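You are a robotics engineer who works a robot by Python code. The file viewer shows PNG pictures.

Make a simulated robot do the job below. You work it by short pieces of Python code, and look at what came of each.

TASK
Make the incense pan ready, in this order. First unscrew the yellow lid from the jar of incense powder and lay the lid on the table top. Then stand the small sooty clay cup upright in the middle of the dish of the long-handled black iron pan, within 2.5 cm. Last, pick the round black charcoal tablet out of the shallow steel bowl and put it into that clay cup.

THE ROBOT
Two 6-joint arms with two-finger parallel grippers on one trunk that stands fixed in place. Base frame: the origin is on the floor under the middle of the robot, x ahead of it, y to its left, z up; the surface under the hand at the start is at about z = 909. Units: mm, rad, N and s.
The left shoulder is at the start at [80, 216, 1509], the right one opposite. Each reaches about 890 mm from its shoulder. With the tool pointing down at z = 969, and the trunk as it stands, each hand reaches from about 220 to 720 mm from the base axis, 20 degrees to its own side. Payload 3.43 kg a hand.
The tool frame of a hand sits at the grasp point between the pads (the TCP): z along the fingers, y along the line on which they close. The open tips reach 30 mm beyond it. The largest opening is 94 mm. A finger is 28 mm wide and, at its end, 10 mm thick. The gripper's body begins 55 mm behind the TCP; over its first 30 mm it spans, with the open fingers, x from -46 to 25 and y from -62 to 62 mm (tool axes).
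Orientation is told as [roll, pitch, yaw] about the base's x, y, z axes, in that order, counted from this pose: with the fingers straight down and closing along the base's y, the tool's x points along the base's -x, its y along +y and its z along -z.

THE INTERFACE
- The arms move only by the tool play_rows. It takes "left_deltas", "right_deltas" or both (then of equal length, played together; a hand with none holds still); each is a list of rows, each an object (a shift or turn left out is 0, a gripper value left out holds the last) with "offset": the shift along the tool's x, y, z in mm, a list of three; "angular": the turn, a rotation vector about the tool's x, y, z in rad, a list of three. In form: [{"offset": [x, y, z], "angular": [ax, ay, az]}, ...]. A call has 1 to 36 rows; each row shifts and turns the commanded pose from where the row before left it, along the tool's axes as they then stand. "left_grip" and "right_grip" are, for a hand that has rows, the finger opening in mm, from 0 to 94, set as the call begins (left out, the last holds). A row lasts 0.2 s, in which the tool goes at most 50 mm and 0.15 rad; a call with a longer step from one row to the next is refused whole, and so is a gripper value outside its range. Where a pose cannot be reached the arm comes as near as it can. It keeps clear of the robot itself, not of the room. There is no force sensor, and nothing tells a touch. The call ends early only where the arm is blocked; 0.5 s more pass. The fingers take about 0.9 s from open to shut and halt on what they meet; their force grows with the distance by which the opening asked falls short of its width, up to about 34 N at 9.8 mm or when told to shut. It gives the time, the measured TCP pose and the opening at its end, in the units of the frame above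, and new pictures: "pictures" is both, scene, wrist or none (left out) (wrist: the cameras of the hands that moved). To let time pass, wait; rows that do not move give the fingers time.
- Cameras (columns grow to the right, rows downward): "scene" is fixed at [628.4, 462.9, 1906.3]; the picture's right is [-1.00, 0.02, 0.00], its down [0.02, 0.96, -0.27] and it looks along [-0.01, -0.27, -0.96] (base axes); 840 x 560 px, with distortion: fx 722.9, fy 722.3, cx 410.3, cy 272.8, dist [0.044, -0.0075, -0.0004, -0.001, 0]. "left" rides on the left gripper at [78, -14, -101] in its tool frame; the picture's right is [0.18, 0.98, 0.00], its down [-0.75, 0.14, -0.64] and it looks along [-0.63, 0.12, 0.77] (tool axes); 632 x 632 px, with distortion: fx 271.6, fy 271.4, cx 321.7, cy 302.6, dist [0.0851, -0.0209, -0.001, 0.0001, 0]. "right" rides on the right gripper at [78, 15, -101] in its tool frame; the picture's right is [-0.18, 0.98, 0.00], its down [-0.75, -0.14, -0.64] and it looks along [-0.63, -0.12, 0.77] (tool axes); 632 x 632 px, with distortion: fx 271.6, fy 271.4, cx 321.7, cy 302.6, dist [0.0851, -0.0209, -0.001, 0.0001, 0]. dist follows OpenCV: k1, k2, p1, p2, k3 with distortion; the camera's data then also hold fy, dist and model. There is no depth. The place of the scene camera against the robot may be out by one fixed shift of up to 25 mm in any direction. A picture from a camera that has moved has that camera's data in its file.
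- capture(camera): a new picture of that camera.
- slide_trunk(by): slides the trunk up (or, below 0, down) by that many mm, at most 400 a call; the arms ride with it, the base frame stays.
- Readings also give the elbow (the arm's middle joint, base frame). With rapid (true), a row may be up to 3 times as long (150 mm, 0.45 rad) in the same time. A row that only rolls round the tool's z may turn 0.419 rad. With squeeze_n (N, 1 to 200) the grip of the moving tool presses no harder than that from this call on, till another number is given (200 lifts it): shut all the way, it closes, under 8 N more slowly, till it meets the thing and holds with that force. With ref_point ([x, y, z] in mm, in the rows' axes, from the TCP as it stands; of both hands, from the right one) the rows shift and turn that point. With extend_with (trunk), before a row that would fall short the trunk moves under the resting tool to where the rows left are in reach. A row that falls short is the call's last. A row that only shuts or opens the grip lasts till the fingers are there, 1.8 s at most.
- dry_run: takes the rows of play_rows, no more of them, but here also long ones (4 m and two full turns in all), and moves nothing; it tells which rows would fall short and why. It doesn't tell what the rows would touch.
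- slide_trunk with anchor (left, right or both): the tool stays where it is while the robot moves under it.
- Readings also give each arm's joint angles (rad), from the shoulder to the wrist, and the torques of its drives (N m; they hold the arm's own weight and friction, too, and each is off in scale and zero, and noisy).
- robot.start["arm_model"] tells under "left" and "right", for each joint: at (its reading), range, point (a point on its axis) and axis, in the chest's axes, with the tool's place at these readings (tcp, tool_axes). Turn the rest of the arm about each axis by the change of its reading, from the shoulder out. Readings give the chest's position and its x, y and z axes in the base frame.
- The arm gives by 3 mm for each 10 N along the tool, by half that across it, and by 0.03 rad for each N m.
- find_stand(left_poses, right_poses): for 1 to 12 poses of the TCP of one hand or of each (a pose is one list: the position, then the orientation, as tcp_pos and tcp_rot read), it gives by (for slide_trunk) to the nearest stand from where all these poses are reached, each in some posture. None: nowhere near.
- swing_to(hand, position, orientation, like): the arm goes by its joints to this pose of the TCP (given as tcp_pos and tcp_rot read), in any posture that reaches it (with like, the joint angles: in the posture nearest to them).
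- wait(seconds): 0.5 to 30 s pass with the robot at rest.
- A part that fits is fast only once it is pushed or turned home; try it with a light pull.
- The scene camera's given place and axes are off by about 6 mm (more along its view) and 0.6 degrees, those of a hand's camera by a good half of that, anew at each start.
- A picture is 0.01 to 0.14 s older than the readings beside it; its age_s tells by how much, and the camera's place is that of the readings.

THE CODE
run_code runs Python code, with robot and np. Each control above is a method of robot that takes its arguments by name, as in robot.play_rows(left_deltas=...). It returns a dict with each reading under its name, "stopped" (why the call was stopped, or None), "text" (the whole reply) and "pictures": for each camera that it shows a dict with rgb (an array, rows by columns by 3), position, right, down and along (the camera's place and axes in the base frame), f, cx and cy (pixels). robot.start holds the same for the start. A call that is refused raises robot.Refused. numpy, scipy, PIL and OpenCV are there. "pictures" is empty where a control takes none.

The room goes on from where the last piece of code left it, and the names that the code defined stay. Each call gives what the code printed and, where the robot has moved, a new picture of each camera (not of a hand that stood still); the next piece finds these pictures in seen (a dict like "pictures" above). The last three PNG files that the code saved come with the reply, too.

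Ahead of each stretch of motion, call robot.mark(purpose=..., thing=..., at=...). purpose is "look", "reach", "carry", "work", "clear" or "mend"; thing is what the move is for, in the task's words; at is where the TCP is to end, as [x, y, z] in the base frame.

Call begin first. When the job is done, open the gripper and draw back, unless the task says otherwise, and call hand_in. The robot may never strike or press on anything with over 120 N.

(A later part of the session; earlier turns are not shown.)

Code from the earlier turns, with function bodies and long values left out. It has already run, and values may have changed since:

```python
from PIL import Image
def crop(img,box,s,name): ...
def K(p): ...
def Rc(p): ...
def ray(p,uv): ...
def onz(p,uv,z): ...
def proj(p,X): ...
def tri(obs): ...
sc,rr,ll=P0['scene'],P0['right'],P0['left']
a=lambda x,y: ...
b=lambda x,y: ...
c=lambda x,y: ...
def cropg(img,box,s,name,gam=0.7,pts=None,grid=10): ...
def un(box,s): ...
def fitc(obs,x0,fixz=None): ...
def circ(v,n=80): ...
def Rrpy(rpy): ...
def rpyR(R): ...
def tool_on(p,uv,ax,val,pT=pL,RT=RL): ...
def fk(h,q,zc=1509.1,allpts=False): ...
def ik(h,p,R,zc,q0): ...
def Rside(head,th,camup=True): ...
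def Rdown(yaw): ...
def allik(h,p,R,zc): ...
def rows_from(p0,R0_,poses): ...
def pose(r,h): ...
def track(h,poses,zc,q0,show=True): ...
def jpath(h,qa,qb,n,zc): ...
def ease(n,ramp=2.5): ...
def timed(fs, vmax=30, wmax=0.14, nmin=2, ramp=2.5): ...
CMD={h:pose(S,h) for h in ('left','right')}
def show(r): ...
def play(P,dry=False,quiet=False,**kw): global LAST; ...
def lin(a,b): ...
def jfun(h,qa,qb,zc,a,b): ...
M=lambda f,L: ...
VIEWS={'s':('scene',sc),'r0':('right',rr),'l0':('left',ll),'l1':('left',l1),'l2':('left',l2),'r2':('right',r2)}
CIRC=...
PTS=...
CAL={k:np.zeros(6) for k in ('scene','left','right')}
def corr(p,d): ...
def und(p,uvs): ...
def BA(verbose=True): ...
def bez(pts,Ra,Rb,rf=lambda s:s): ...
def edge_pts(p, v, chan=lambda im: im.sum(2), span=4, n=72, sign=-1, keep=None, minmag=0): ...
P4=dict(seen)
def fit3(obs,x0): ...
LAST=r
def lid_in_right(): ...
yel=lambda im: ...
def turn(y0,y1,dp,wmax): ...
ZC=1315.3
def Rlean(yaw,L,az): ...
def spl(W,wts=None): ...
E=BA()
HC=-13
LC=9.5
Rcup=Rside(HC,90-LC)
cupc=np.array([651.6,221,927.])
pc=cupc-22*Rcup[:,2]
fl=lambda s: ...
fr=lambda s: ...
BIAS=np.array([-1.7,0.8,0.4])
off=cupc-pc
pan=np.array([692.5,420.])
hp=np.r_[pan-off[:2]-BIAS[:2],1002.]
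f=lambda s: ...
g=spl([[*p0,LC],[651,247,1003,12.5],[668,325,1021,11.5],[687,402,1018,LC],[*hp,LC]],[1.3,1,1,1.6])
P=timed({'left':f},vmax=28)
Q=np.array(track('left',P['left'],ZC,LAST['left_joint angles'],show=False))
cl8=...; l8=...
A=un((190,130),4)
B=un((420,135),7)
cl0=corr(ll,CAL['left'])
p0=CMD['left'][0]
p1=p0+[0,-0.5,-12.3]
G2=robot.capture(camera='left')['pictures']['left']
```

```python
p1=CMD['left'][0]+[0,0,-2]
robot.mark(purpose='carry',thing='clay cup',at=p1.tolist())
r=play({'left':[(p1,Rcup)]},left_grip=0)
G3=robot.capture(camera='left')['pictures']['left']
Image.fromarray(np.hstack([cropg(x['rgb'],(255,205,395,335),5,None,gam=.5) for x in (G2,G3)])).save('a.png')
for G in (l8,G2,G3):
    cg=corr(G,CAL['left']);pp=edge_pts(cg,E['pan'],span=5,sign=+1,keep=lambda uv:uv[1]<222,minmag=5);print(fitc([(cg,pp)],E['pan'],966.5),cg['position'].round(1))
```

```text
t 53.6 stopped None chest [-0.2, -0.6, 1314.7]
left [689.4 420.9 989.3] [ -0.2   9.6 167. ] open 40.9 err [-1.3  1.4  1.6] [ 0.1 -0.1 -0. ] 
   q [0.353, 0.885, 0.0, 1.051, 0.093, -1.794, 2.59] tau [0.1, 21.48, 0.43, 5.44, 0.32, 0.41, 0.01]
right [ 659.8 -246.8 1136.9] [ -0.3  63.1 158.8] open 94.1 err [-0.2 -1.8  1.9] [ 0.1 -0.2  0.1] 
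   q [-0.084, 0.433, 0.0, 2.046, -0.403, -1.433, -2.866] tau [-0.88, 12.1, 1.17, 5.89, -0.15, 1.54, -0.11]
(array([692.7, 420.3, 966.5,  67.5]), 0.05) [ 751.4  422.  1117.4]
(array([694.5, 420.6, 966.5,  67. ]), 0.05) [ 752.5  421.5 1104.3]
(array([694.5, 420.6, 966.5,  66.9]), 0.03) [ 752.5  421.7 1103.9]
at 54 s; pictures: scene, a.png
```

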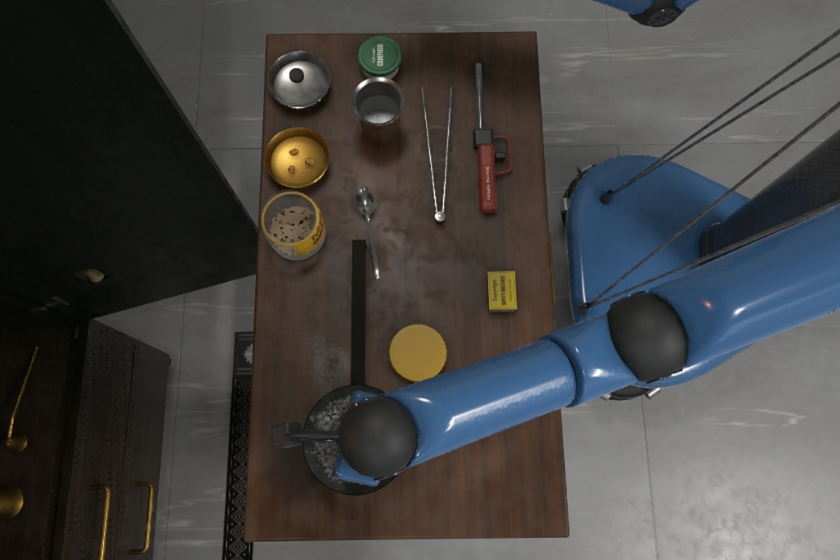

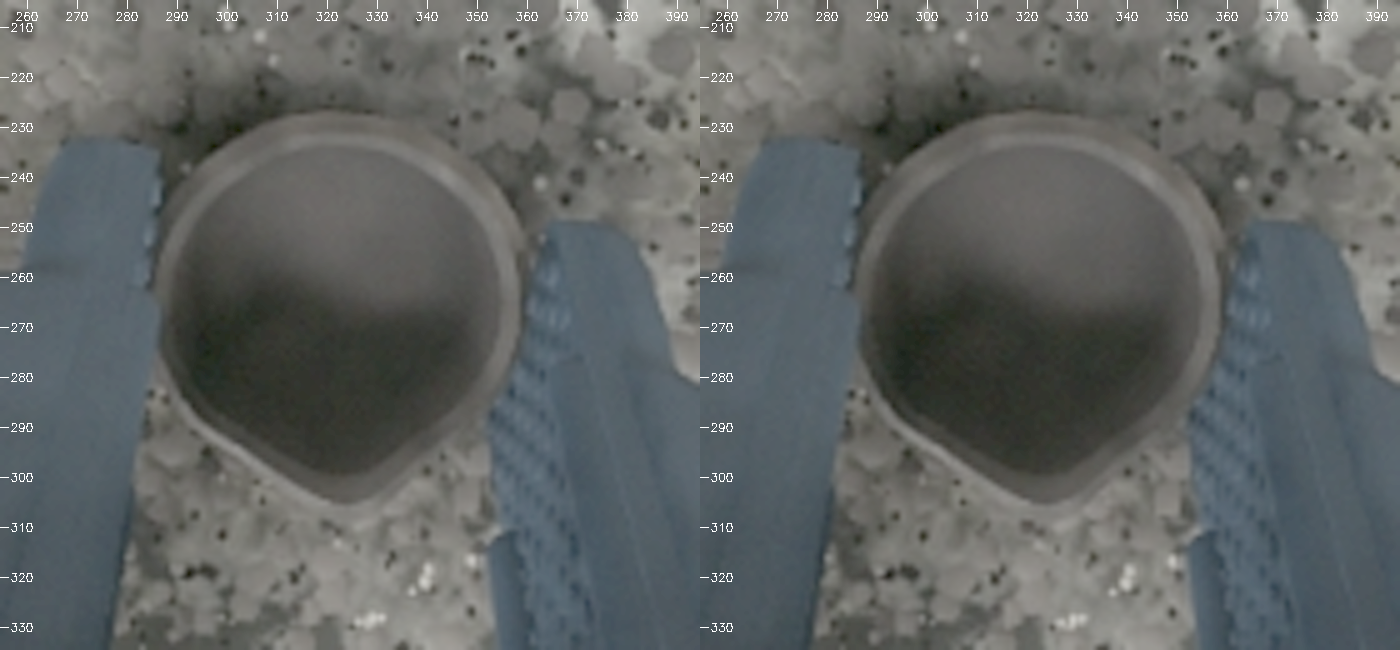

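```python
CORN=np.array([-14,0,30.])
def tabpose(hd,L,c):
    R=Rside(hd,90-L);return np.array(c)-R@CORN,R
tab=np.array([788.1,-120.3])
ql=np.array(LAST['left_joint angles'])
for hd,L in [(-57,42),(-55,40),(-52,38),(-50,40),(-60,43)]:
    u2=np.array([np.cos(np.radians(hd)),np.sin(np.radians(hd))])
    p,R=tabpose(hd,L,[*(tab-1.5*u2),915.5])
    for zc in (1230,1205,1180):
        q,e=ik('left',p,R,zc,[-.3,1,0,.6,.5,-1,2.3]);pts=fk('left',q,zc,True)[2]
        print(hd,L,zc,q.round(2),round(e,1),'r',np.linalg.norm(pts[5]-pts[1]).round(),pts[3].round(),pts[5].round())
# tablet thickness from l0 / r0
cl0=corr(ll,CAL['left']);cr0=corr(rr,CAL['right']);cl4=corr(P4['left'],CAL['left'])
T=E['tab']
ims=[cropg(c_['rgb'],bx,12,None,gam=.6,pts=[proj(c_,circ(T,40)),proj(c_,circ([T[0],T[1],913,T[3]],40))]) for c_,bx in [(cl0,(8,170,58,220)),(cr0,(292,260,342,310)),(cl4,(576,135,626,185))]]
im=np.zeros((1200,1200,3),np.uint8);im[:600,:600]=ims[0];im[:600,600:]=ims[1];im[600:,:600]=ims[2];Image.fromarray(im).save('a.png')
```

```text
-57 42 1230 [-0.32  1.12  0.    0.54  0.48 -1.1   2.38] 0.0 r 675.0 [ 405.  106. 1107.] [ 707.    4. 1100.]
-57 42 1205 [-0.32  1.13  0.    0.61  0.47 -1.17  2.41] 0.0 r 671.0 [ 405.  106. 1083.] [ 707.    4. 1100.]
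-57 42 1180 [-0.32  1.14  0.    0.66  0.46 -1.22  2.44] 0.0 r 667.0 [ 406.  105. 1063.] [ 707.    4. 1100.]
-55 40 1230 [-0.34  1.14  0.    0.52  0.43 -1.1   2.43] 0.0 r 676.0 [ 405.  102. 1113.] [ 707.   -4. 1105.]
-55 40 1205 [-0.34  1.14  0.    0.59  0.42 -1.17  2.47] 0.0 r 672.0 [ 406.  101. 1089.] [ 707.   -4. 1105.]
-55 40 1180 [-0.34  1.16  0.    0.64  0.41 -1.23  2.49] 0.0 r 669.0 [ 407.  101. 1069.] [ 707.   -4. 1105.]
-52 38 1230 [-0.35  1.15  0.    0.51  0.37 -1.1   2.51] 0.0 r 677.0 [ 405.   96. 1118.] [ 705.  -14. 1109.]
-52 38 1205 [-0.35  1.16  0.    0.58  0.36 -1.17  2.54] 0.0 r 673.0 [ 405.   96. 1094.] [ 705.  -14. 1109.]
-52 38 1180 [-0.35  1.17  0.    0.63  0.35 -1.23  2.57] 0.0 r 670.0 [ 407.   96. 1074.] [ 705.  -14. 1109.]
-50 40 1230 [-0.35  1.09  0.    0.63  0.36 -1.11  2.56] 0.0 r 670.0 [ 397.   99. 1095.] [ 697.  -12. 1105.]
-50 40 1205 [-0.35  1.1   0.    0.68  0.35 -1.18  2.59] 0.0 r 665.0 [ 398.   98. 1074.] [ 697.  -12. 1105.]
-50 40 1180 [-0.35  1.12  0.    0.73  0.35 -1.23  2.61] 0.0 r 662.0 [ 401.   97. 1055.] [ 697.  -12. 1105.]
-60 43 1230 [-0.31  1.15  0.    0.48  0.54 -1.09  2.29] 0.0 r 678.0 [ 409.  109. 1116.] [ 712.   11. 1097.]
-60 43 1205 [-0.31  1.15  0.    0.56  0.52 -1.16  2.33] 0.0 r 674.0 [ 408.  109. 1089.] [ 712.   11. 1097.]
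-60 43 1180 [-0.31  1.16  0.    0.62  0.51 -1.22  2.37] 0.0 r 670.0 [ 410.  109. 1068.] [ 712.   11. 1097.]
at 54 s; pictures: a.png
```

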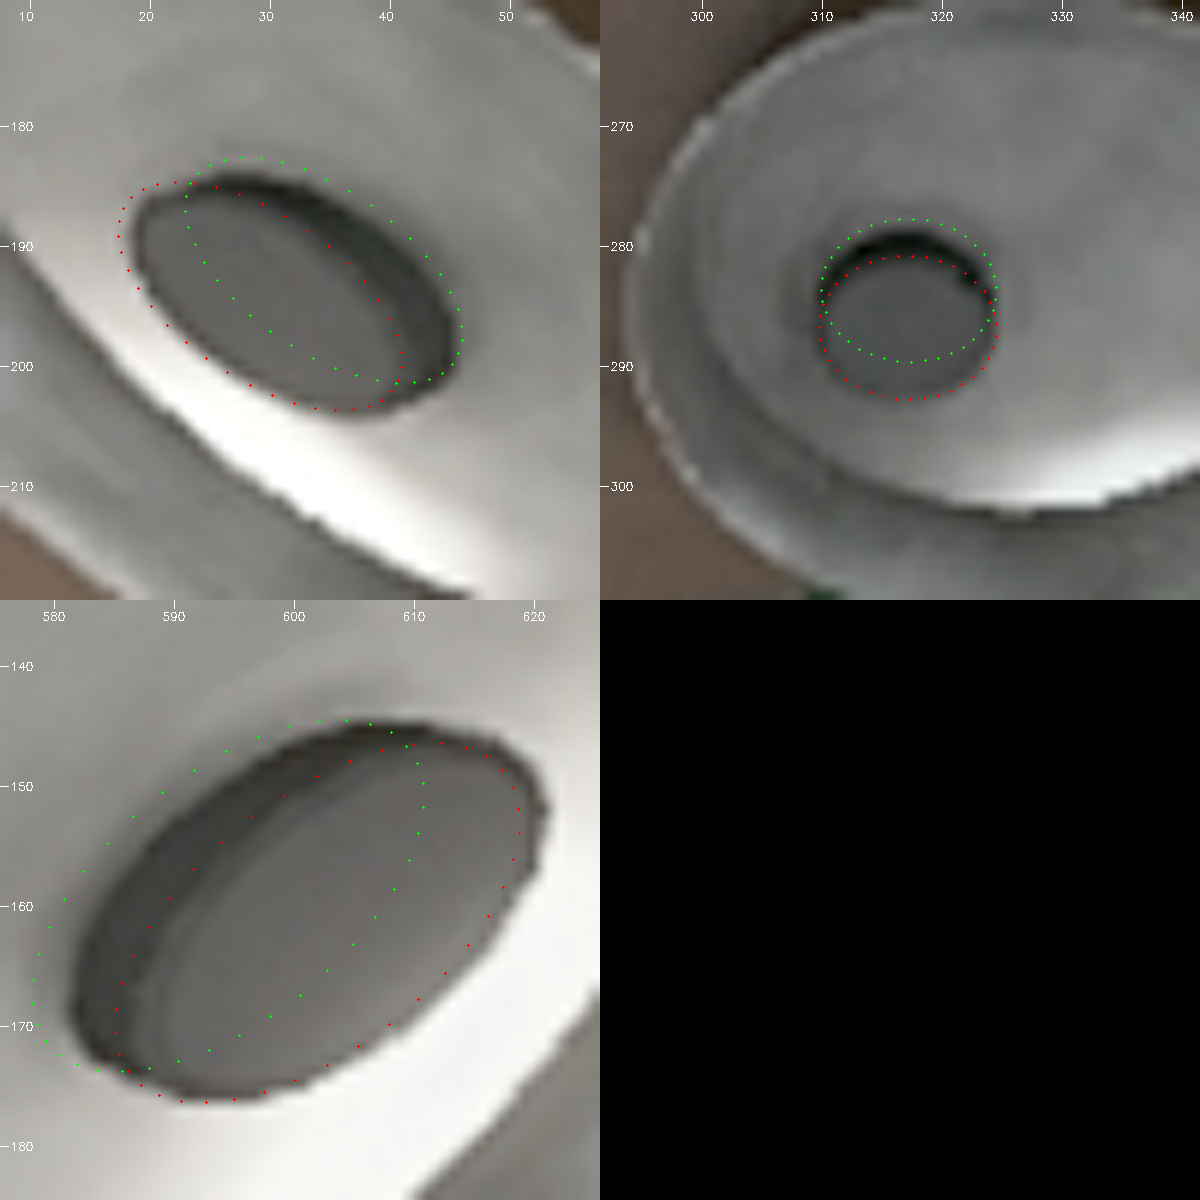

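```python
p0=CMD['left'][0];p1=p0-36*Rcup[:,2]+[0,0,2]
robot.mark(purpose='clear',thing='clay cup',at=p1.tolist())
r=play({'left':[(p0+[0,0,1.2],Rcup)]},left_grip=51,quiet=True);print(r['left_opening'])
if r['left_opening']>48:
    r=play(timed({'left':lin(CMD['left'],(p1,Rcup))},vmax=14),left_grip=51)
l9=robot.capture(camera='left')['pictures']['left'];cl9=corr(l9,CAL['left'])
pp=edge_pts(cl9,E['pan'],span=5,sign=+1,keep=lambda uv:uv[1]<222,minmag=5);print('pan',fitc([(cl9,pp)],E['pan'],966.5))
cropg(l9['rgb'],(260,175,390,295),8,'a.png',gam=.55,pts=[proj(cl9,circ([692.8,420.6,966.8,21.5]))])
```

```text
51.0
t 55.8 stopped None chest [0.0, -0.5, 1314.7]
left [ 683.2  421.  1026. ] [ -0.2   9.6 167. ] open 51.0 err [-1.7  0.1  0.8] [ 0.1 -0.2 -0. ] 
   q [0.358, 0.906, 0.0, 1.127, 0.096, -1.89, 2.594] tau [-0.12, 22.23, -0.33, 6.08, 0.25, 0.35, -0.06]
right [ 660.  -246.8 1136.8] [ -0.3  63.1 158.8] open 94.1 err [ 0.  -1.8  1.8] [ 0.1 -0.2  0.1] 
   q [-0.084, 0.433, 0.0, 2.046, -0.403, -1.433, -2.866] tau [-0.79, 12.41, 0.18, 5.68, -0.07, 1.54, -0.12]
pan (array([692. , 420.3, 966.5,  67.6]), 0.04)
at 56 s; pictures: scene, left, a.png
```

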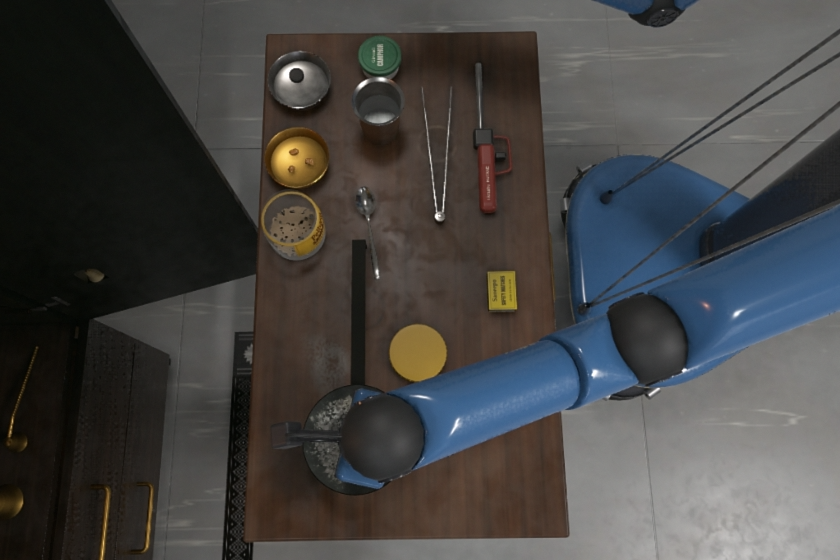

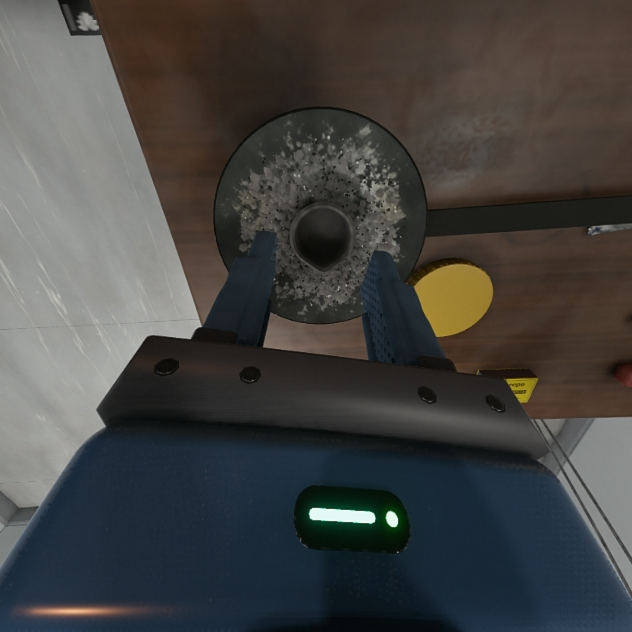

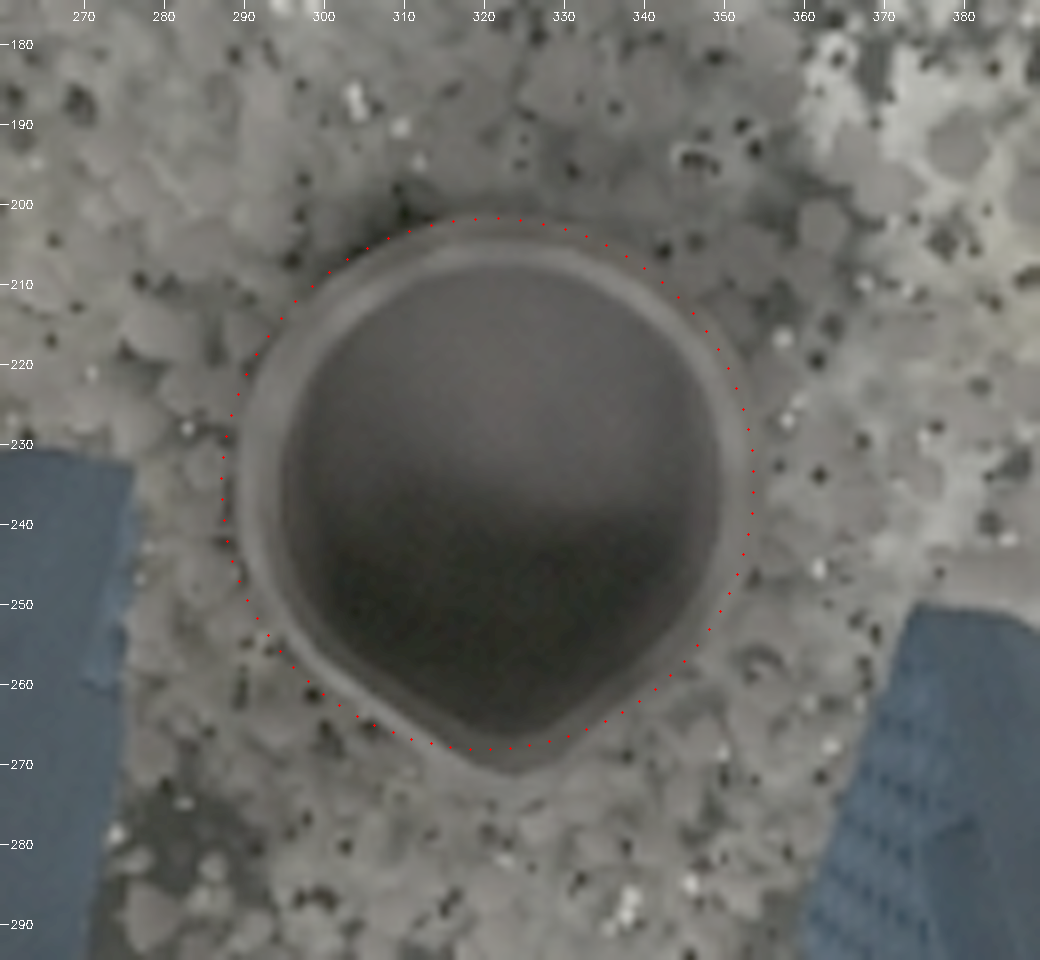

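```python
HT,LT=-57,42
u2=np.array([np.cos(np.radians(HT)),np.sin(np.radians(HT))])
pt_,Rt=tabpose(HT,LT,[*(tab-1.5*u2),915.5])
hovt=pt_-36*Rt[:,2]+[0,0,12]
SL=100.
p0=CMD['left'][0];pe=hovt+[0,0,SL]-BIAS
g=spl([[*p0,HC,LC],[703,300,1066,-22,17],[730,110,1080,-42,31],[*pe,HT,LT]])
f=lambda s:(g(s)[:3],Rside(g(s)[3],90-g(s)[4]))
P=timed({'left':f},vmax=45)
Q=np.array(track('left',P['left'],ZC,LAST['left_joint angles']))
d=play(P,dry=True)
if 'every row' in d['text']:
    robot.mark(purpose='reach',thing='charcoal tablet',at=hovt.tolist())
    r=play(P,left_grip=31)
```

```text
left [ 687.  409. 1031.] [ 0.34  0.9   0.    1.15  0.1  -1.9   2.6 ] 0.0 elb [ 369.  318. 1120.]
left [ 692.  376. 1044.] [ 0.29  0.89  0.    1.22  0.12 -1.92  2.62] 0.0 elb [ 371.  304. 1115.]
left [ 698.  336. 1058.] [ 0.24  0.87  0.    1.29  0.15 -1.94  2.64] 0.0 elb [ 372.  286. 1111.]
left [ 704.  295. 1067.] [ 0.18  0.86  0.    1.34  0.17 -1.94  2.65] 0.0 elb [ 373.  269. 1106.]
left [ 710.  253. 1071.] [ 0.12  0.84  0.    1.38  0.21 -1.91  2.65] 0.0 elb [ 372.  251. 1101.]
left [ 715.  210. 1075.] [ 0.07  0.83  0.    1.4   0.25 -1.87  2.64] 0.0 elb [ 371.  235. 1098.]
left [ 721.  167. 1077.] [ 0.01  0.83  0.    1.4   0.29 -1.82  2.63] 0.0 elb [ 371.  219. 1097.]
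left [ 728.  125. 1079.] [-0.04  0.83  0.    1.37  0.32 -1.77  2.61] 0.0 elb [ 372.  203. 1099.]
left [ 735.   82. 1081.] [-0.1   0.85  0.    1.33  0.35 -1.7   2.59] 0.0 elb [ 375.  187. 1104.]
left [ 743.   40. 1083.] [-0.15  0.88  0.    1.26  0.37 -1.63  2.58] 0.0 elb [ 378.  171. 1112.]
left [ 751.   -2. 1084.] [-0.2   0.91  0.    1.17  0.4  -1.55  2.55] 0.0 elb [ 383.  154. 1124.]
left [ 760.  -44. 1085.] [-0.25  0.97  0.    1.04  0.42 -1.45  2.52] 0.0 elb [ 389.  137. 1141.]
left [ 768.  -79. 1085.] [-0.29  1.03  0.    0.91  0.45 -1.36  2.49] 0.0 elb [ 395.  122. 1160.]
left [ 771.  -92. 1086.] [-0.3   1.05  0.    0.85  0.46 -1.33  2.47] 0.0 elb [ 398.  116. 1169.]
every row is in reach
t 59.0 stopped None chest [0.0, -0.4, 1314.7]
left [ 769.4  -91.3 1084.9] [ -0.1  42.1 123.1] open 30.5 err [-1.2  0.2 -0.6] [ 0.  -0.1  0.1] 
   q [-0.304, 1.047, 0.0, 0.869, 0.452, -1.332, 2.478] tau [-0.13, 24.22, 0.98, 7.42, 0.6, 0.69, -0.01]
right [ 660.  -246.6 1136.8] [ -0.3  63.1 158.8] open 94.1 err [ 0.  -1.6  1.8] [ 0.1 -0.2  0.1] 
   q [-0.084, 0.433, 0.0, 2.046, -0.403, -1.433, -2.866] tau [-1.1, 12.5, 0.42, 6.44, -0.14, 1.52, -0.12]
at 59 s; pictures: scene, left
```

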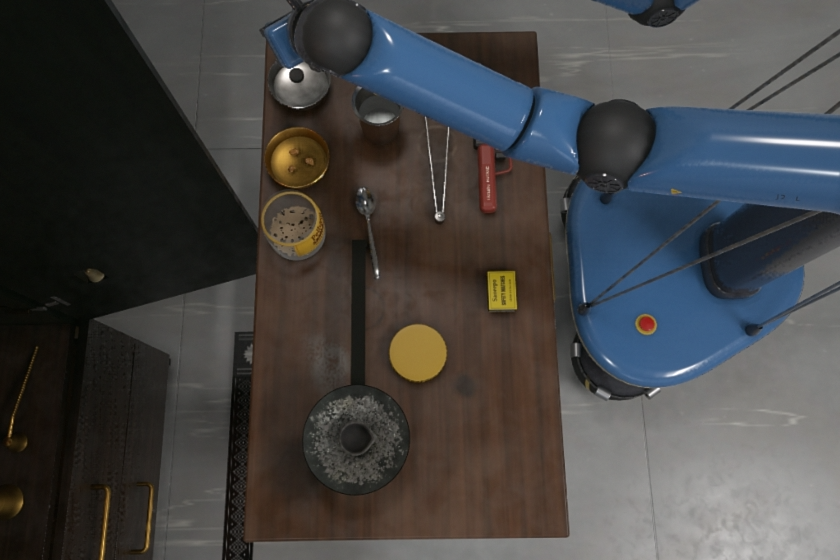

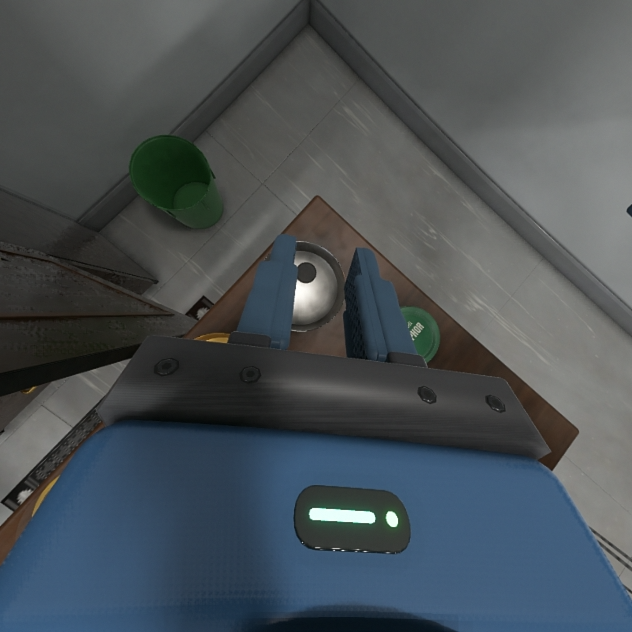

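```python
l10=seen['left']
def boxpts(x,y,z,st=3):
    G=np.stack(np.meshgrid(*[np.linspace(a_,b_,max(2,int((b_-a_)/st)+1)) for a_,b_ in (x,y,z)]),-1).reshape(-1,3);return G
def hand(op):
    h=op/2;L=[boxpts((-26,26),(-46,46),(-118,-55)),boxpts((-46,-25),(-16,16),(-100,-59)),boxpts((-38,38),(-38,38),(-240,-118),6)]
    for s in (1,-1):
        L+=[boxpts((-14,14),(h,h+10),(3,30),1.5)*[1,s,1],boxpts((-15,15),(h,h+17),(-55,3))*[1,s,1]]
    return np.vstack(L)
def cyl_d(X,c,r,zt): return np.hypot(np.maximum(np.hypot(X[:,0]-c[0],X[:,1]-c[1])-r,0),np.maximum(X[:,2]-zt,0)).min()
H=hand(31)
for nm,p in [('hover',hovt),('mid',(hovt+pt_)/2),('grasp',pt_)]:
    X=H@Rt.T+p;print(nm,'tumbler',cyl_d(X,E['tumb'],38,996).round(1),'brass',cyl_d(X,E['brass'],48,933).round(1),'jar',cyl_d(X,(783,130),42,995).round(1),'camphor',cyl_d(X,(659,-137),33,950).round(1))
robot.mark(purpose='reach',thing='charcoal tablet',at=hovt.tolist())
r=robot.slide_trunk(by=-SL);LAST=r
dz=r['chest position'][2]-1314.7
for h in CMD: CMD[h]=(CMD[h][0]+[0,0,dz],CMD[h][1])
ZC=r['chest position'][2];show(r)
l11=robot.capture(camera='left')['pictures']['left'];cl11=corr(l11,CAL['left']);cl10=corr(l10,CAL['left'])
T=E['tab']
cropg(l11['rgb'],(240,180,400,350),7,'a.png',gam=.7,pts=[proj(cl11,circ(T,40)),proj(cl11,circ(E['bowl'])),proj(cl11,circ(E['bowlf']))])
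cropg(l10['rgb'],(270,230,370,340),10,'b.png',gam=.7,pts=[proj(cl10,circ(T,40)),proj(cl10,circ(E['bowl'])),proj(cl10,circ(E['bowlf']))])
```

```text
hover tumbler 14.6 brass 55.4 jar 92.3 camphor 57.8
mid tumbler 12.0 brass 48.1 jar 88.8 camphor 54.8
grasp tumbler 10.5 brass 32.5 jar 85.9 camphor 44.3
t 60.8 stopped None chest [0.1, 0.4, 1216.1]
left [769.2 -90.6 985.7] [ -0.1  42.1 123.1] open 30.5 err [-1.4  0.9 -1.2] [ 0.  -0.1  0.1] 
   q [-0.302, 1.045, 0.0, 0.869, 0.452, -1.33, 2.478] tau [-0.45, 24.58, 0.7, 6.73, 0.55, 0.82, -0.19]
right [ 658.8 -246.4 1036.8] [ -0.3  63.1 158.8] open 94.1 err [-1.2 -1.4  0.4] [ 0.1 -0.2  0.1] 
   q [-0.084, 0.431, 0.0, 2.046, -0.403, -1.429, -2.864] tau [-1.51, 11.61, 0.41, 6.04, -0.18, 1.72, 0.0]
at 61 s; pictures: scene, right, left, a.png, b.png
```

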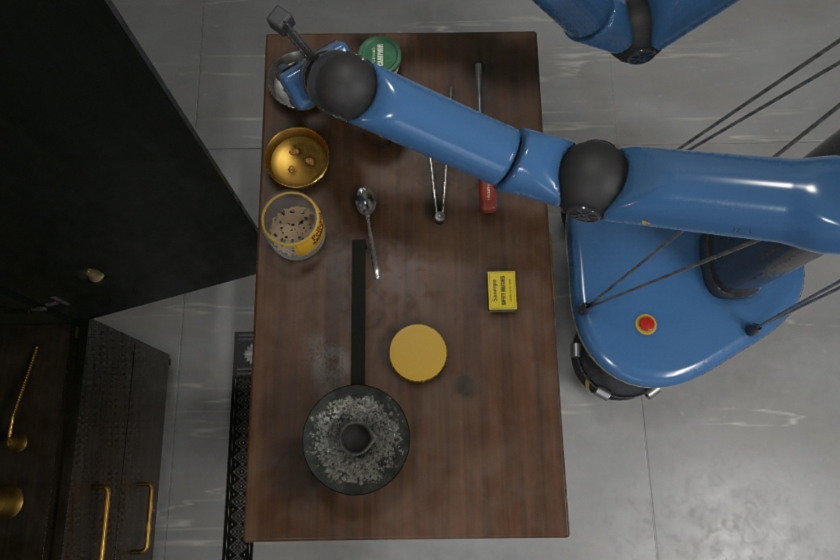

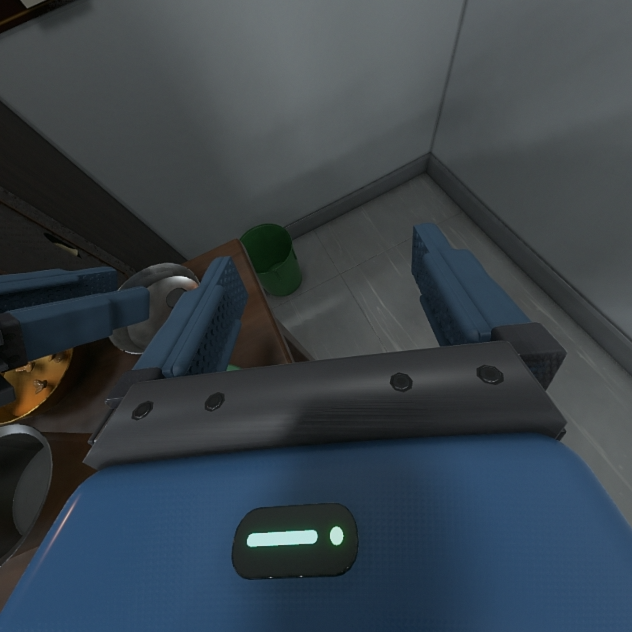

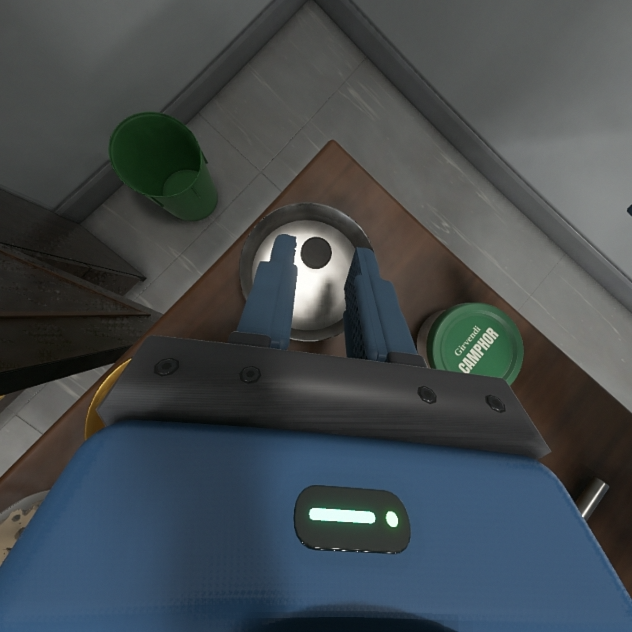

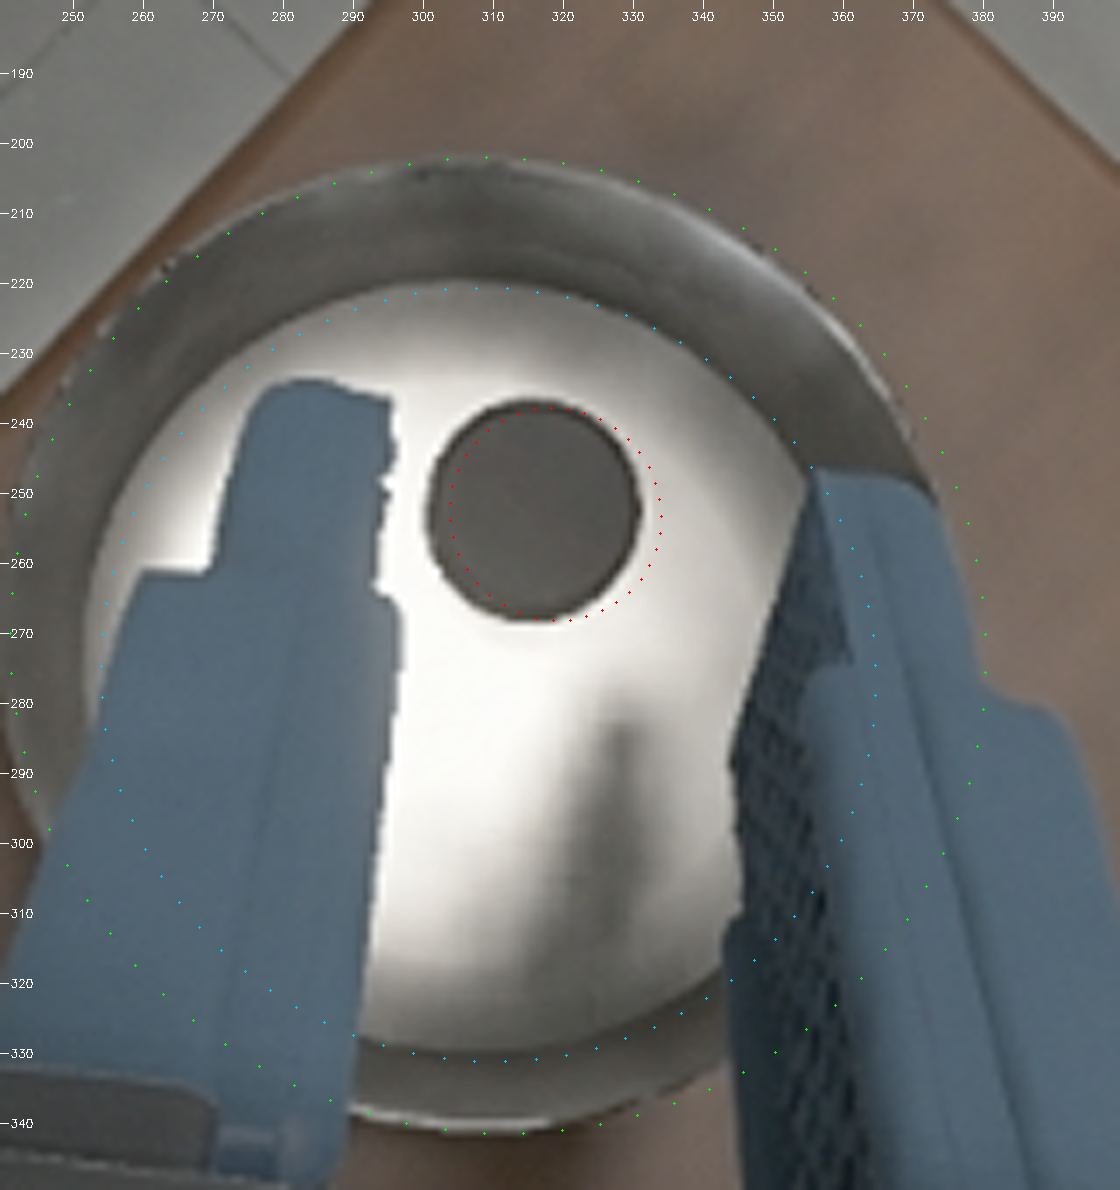

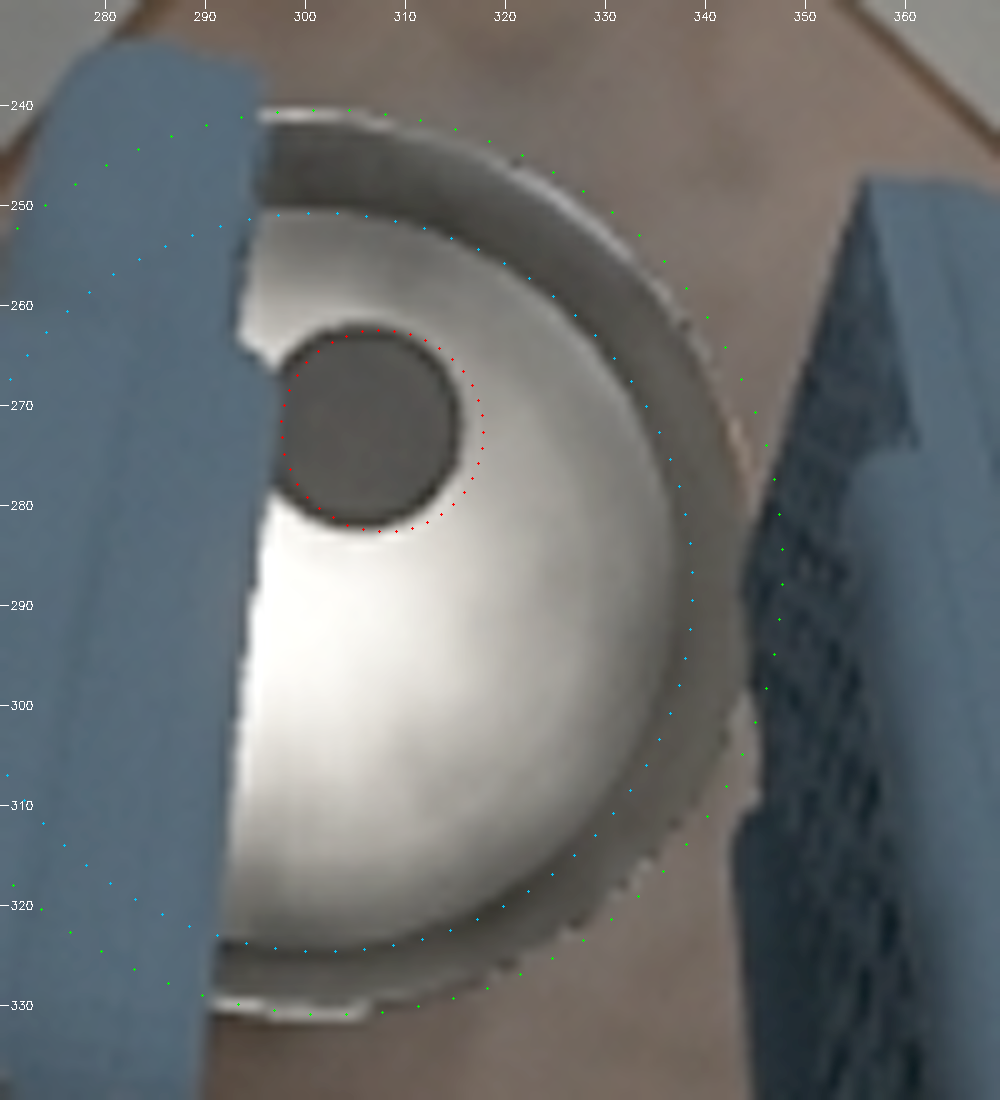

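```python
A=un((240,180),7);B=un((270,230),10)
VIEWS['l11']=('left',l11);VIEWS['l10']=('left',l10)
tp=edge_pts(cl11,[790,-119,920.9,11],span=4,sign=+1,n=16,minmag=5)
CIRC['tab'][1]['l11']=tp
CIRC['tab'][1]['l10']=M(B,[(300,345),(360,323),(420,342),(455,390),(460,440),(425,508),(365,530),(300,512)])
CIRC['tab'][1]['l4']=M(un((576,135),12),[(125,490),(150,385),(230,265),(330,175),(420,145),(500,160),(546,215),(535,290),(470,385),(380,455),(280,495),(200,503)])[1:]
CIRC['tab'][1]['l4']=[un((576,135),12)(x,y) for x,y in [(135,400),(180,305),(260,215),(340,165),(500,155),(546,215),(530,295),(465,385),(380,452),(280,495),(200,503)]]
CIRC['bowl'][1]['l11']=M(A,[(10,540),(60,395),(160,265),(300,185),(470,157),(620,185),(760,262),(860,355),(925,470),(370,1113),(480,1133),(600,1115),(700,1075),(15,760)])
CIRC['bowlf'][1]['l11']=M(A,[(85,640),(110,510),(190,390),(320,305),(470,278),(620,312),(740,395),(795,465),(380,1040),(480,1052),(600,1030),(700,978)])
CIRC['bowl'][1]['l10']=M(B,[(280,108),(400,120),(530,170),(640,260),(715,370),(730,720),(660,855),(540,955),(400,1008),(280,1015)])
CIRC['bowlf'][1]['l10']=M(B,[(280,207),(400,218),(520,275),(615,380),(665,490),(670,620),(625,760),(530,875),(400,938),(280,950)])
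PTS['c1'][1]['l11']=(332.3,139.5);PTS['c1'][1]['l10']=(317.6,195)
E=BA()
cl11=corr(l11,CAL['left'])
print('own view',fitc([(cl11,tp)],E['tab'],E['tab'][2]),fitc([(cl11,CIRC['bowl'][1]['l11'])],E['bowl'],E['bowl'][2]))
r11=robot.capture(camera='right')['pictures']['right'];cr11=corr(r11,CAL['right']);T=E['tab']
pT,RT=pose(LAST,'left')
tips=np.array([[sx*13.4,sy*y,30] for sx in (1,-1) for sy in (1,-1) for y in (15.3,25.3)])@RT.T+pT
cropg(r11['rgb'],(70,240,230,370),8,'a.png',gam=.6,pts=[proj(cr11,circ(T,40)),proj(cr11,circ([*T[:2],T[2]-6.3,T[3]],40)),proj(cr11,circ(E['bowl'])),proj(cr11,tips)])
```

```text
rms 0.67 max 4.7 table,tip [908.4  13.4  29.8]
scene [ 0.13 -0.02  0.5 ] [ 1.4 -1.7  8.4]
left [-0.44 -0.21  0.08] [-0.6  1.6 -2.8]
right [-0.4  -0.09  0.38] [-0.3 -0.9  0.1]
lid [783.3 130.2 995.6  38.8]
cup [652.2 220.6 927.   21.5]
pan [692.1 420.1 966.3  67.5]
bowl [ 783.1 -104.5  932.7   47. ]
bowlf [ 783.3 -104.5  916.    40.9]
tab [ 789.6 -119.8  920.8   11.4]
tumb [663.5 -34.2 994.6  36.6]
brass [782.8  20.2 931.9  47.2]
hfar [701.5 151.  944.7]
hnear [683.  150.6 944.5]
hfoot [701.1 152.1 908.5]
spout [624.6 220.1 926.9]
c1 [ 838.5 -197.   907.8]
c2 [836.7 542.9 908.5]
hinge [578.4 110.9 924.8]
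pf1 [692.9 438.4 948.9]
pf2 [674.2 422.8 948.3]
res1 [792.8  32.  916.1]
res2 [791.    4.8 916.7]
own view (array([ 790. , -119.3,  920.8,   11.5]), 0.21) (array([ 783.5, -104.2,  932.7,   46.7]), 0.36)
at 61 s; pictures: a.png
```

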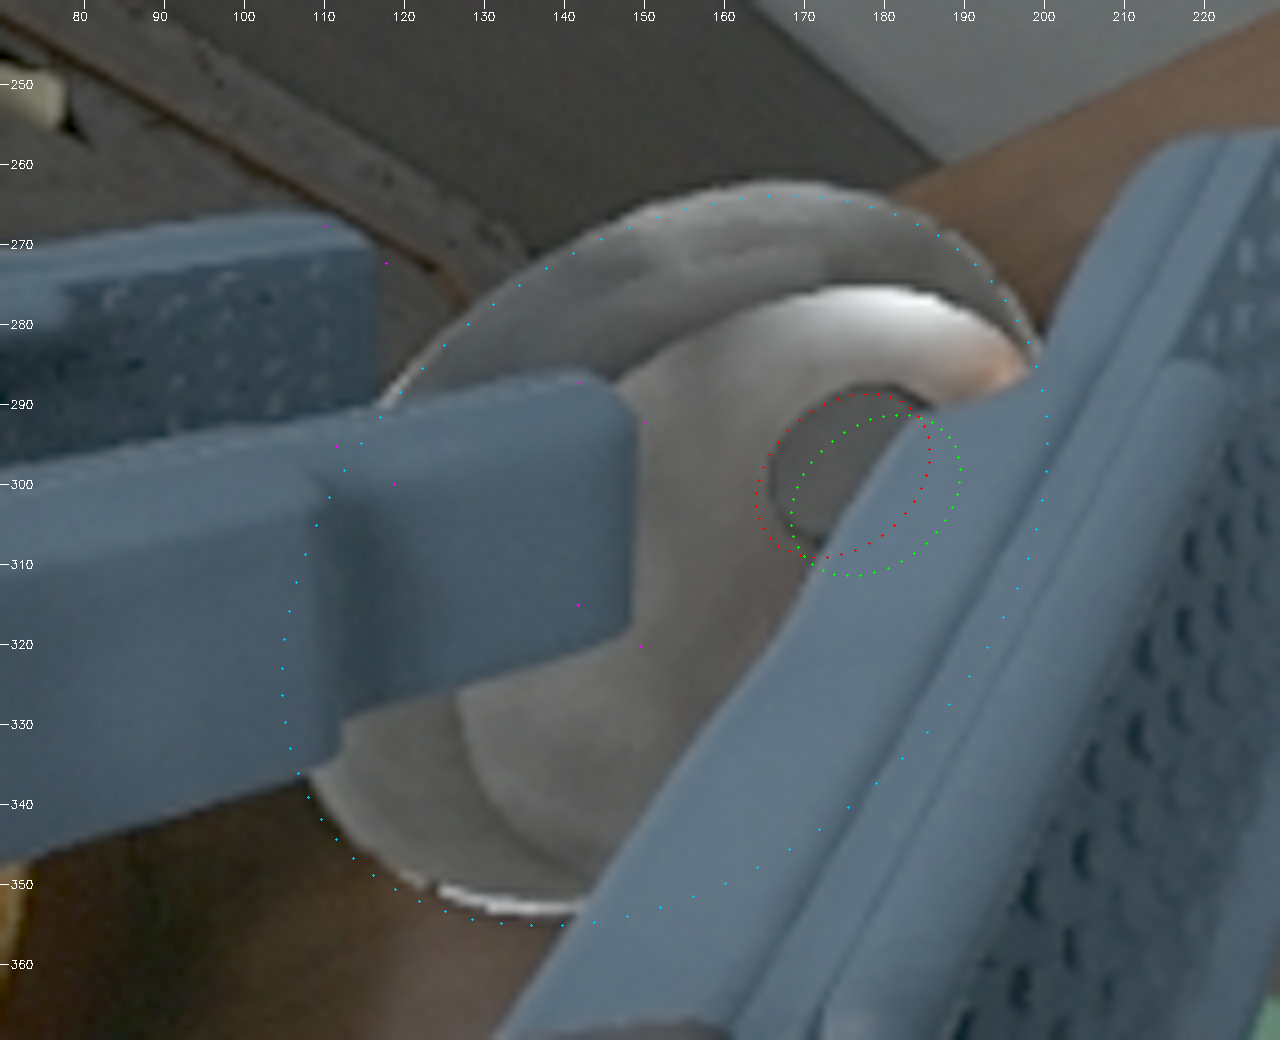

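```python
tab=np.array([789.9,-119.4]);lat=np.array([-u2[1],u2[0]])
ctar=np.r_[tab-1.0*u2+0.6*lat,915.2]
pt_,Rt=tabpose(HT,LT,ctar)
B2=np.array([-1.4,0.7,-0.5])
p1=pt_+[0,0,5]-B2
robot.mark(purpose='reach',thing='charcoal tablet',at=pt_.tolist())
p0=CMD['left'][0]
r=play(timed({'left':bez([p0,p1+[0,0,12],p1],CMD['left'][1],Rt)},vmax=10),left_grip=31)
def look_tab():
    pT,RT=pose(LAST,'left');cn=pT+RT@CORN
    L_=corr(robot.capture(camera='left')['pictures']['left'],CAL['left']);R_=corr(robot.capture(camera='right')['pictures']['right'],CAL['right'])
    T=[*tab,920.8,11.4]
    tp=edge_pts(L_,T,span=4,sign=+1,n=24,minmag=8);v,e=fitc([(L_,tp)],T,920.8)
    print('corner',cn.round(1),'tablet',v,e,'tablet from corner along,lat',((v[:2]-cn[:2])@u2).round(1),((v[:2]-cn[:2])@lat).round(1))
    h=LAST['left_opening']/2
    tips=np.array([[sx*13.4,sy*y,30] for sx in (1,-1) for sy in (1,-1) for y in (h,h+10)])@RT.T+pT
    cropg(L_['rgb'],(230,190,410,370),6,'a.png',gam=.7,pts=[tp,proj(L_,tips)])
    cropg(R_['rgb'],(90,240,230,370),8,'b.png',gam=.6,pts=[proj(R_,circ(T,40)),proj(R_,tips)])
    return v,cn,L_
v,cn,L_=look_tab()
```

```text
t 62.5 stopped None chest [0.5, 0.4, 1216.1]
left [ 785.  -109.7  950.4] [  0.   42.1 123.2] open 30.5 err [-1.   1.1 -2. ] [-0.  -0.   0.2] 
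   q [-0.325, 1.134, 0.0, 0.572, 0.473, -1.136, 2.402] tau [-0.57, 26.61, 0.62, 7.32, 0.6, 0.7, -0.09]
right [ 660.7 -246.9 1035.1] [ -0.3  63.1 158.8] open 94.1 err [ 0.7 -1.9 -1.3] [ 0.1 -0.2  0.1] 
   q [-0.084, 0.429, 0.0, 2.046, -0.403, -1.429, -2.864] tau [-1.06, 12.38, 0.37, 6.15, -0.06, 1.55, -0.09]
corner [ 790.3 -117.8  918.7] tablet [ 790.1 -119.1  920.8   11.5] 0.16 tablet from corner along,lat 1.0 -0.9
at 63 s; pictures: scene, left, a.png, b.png
```

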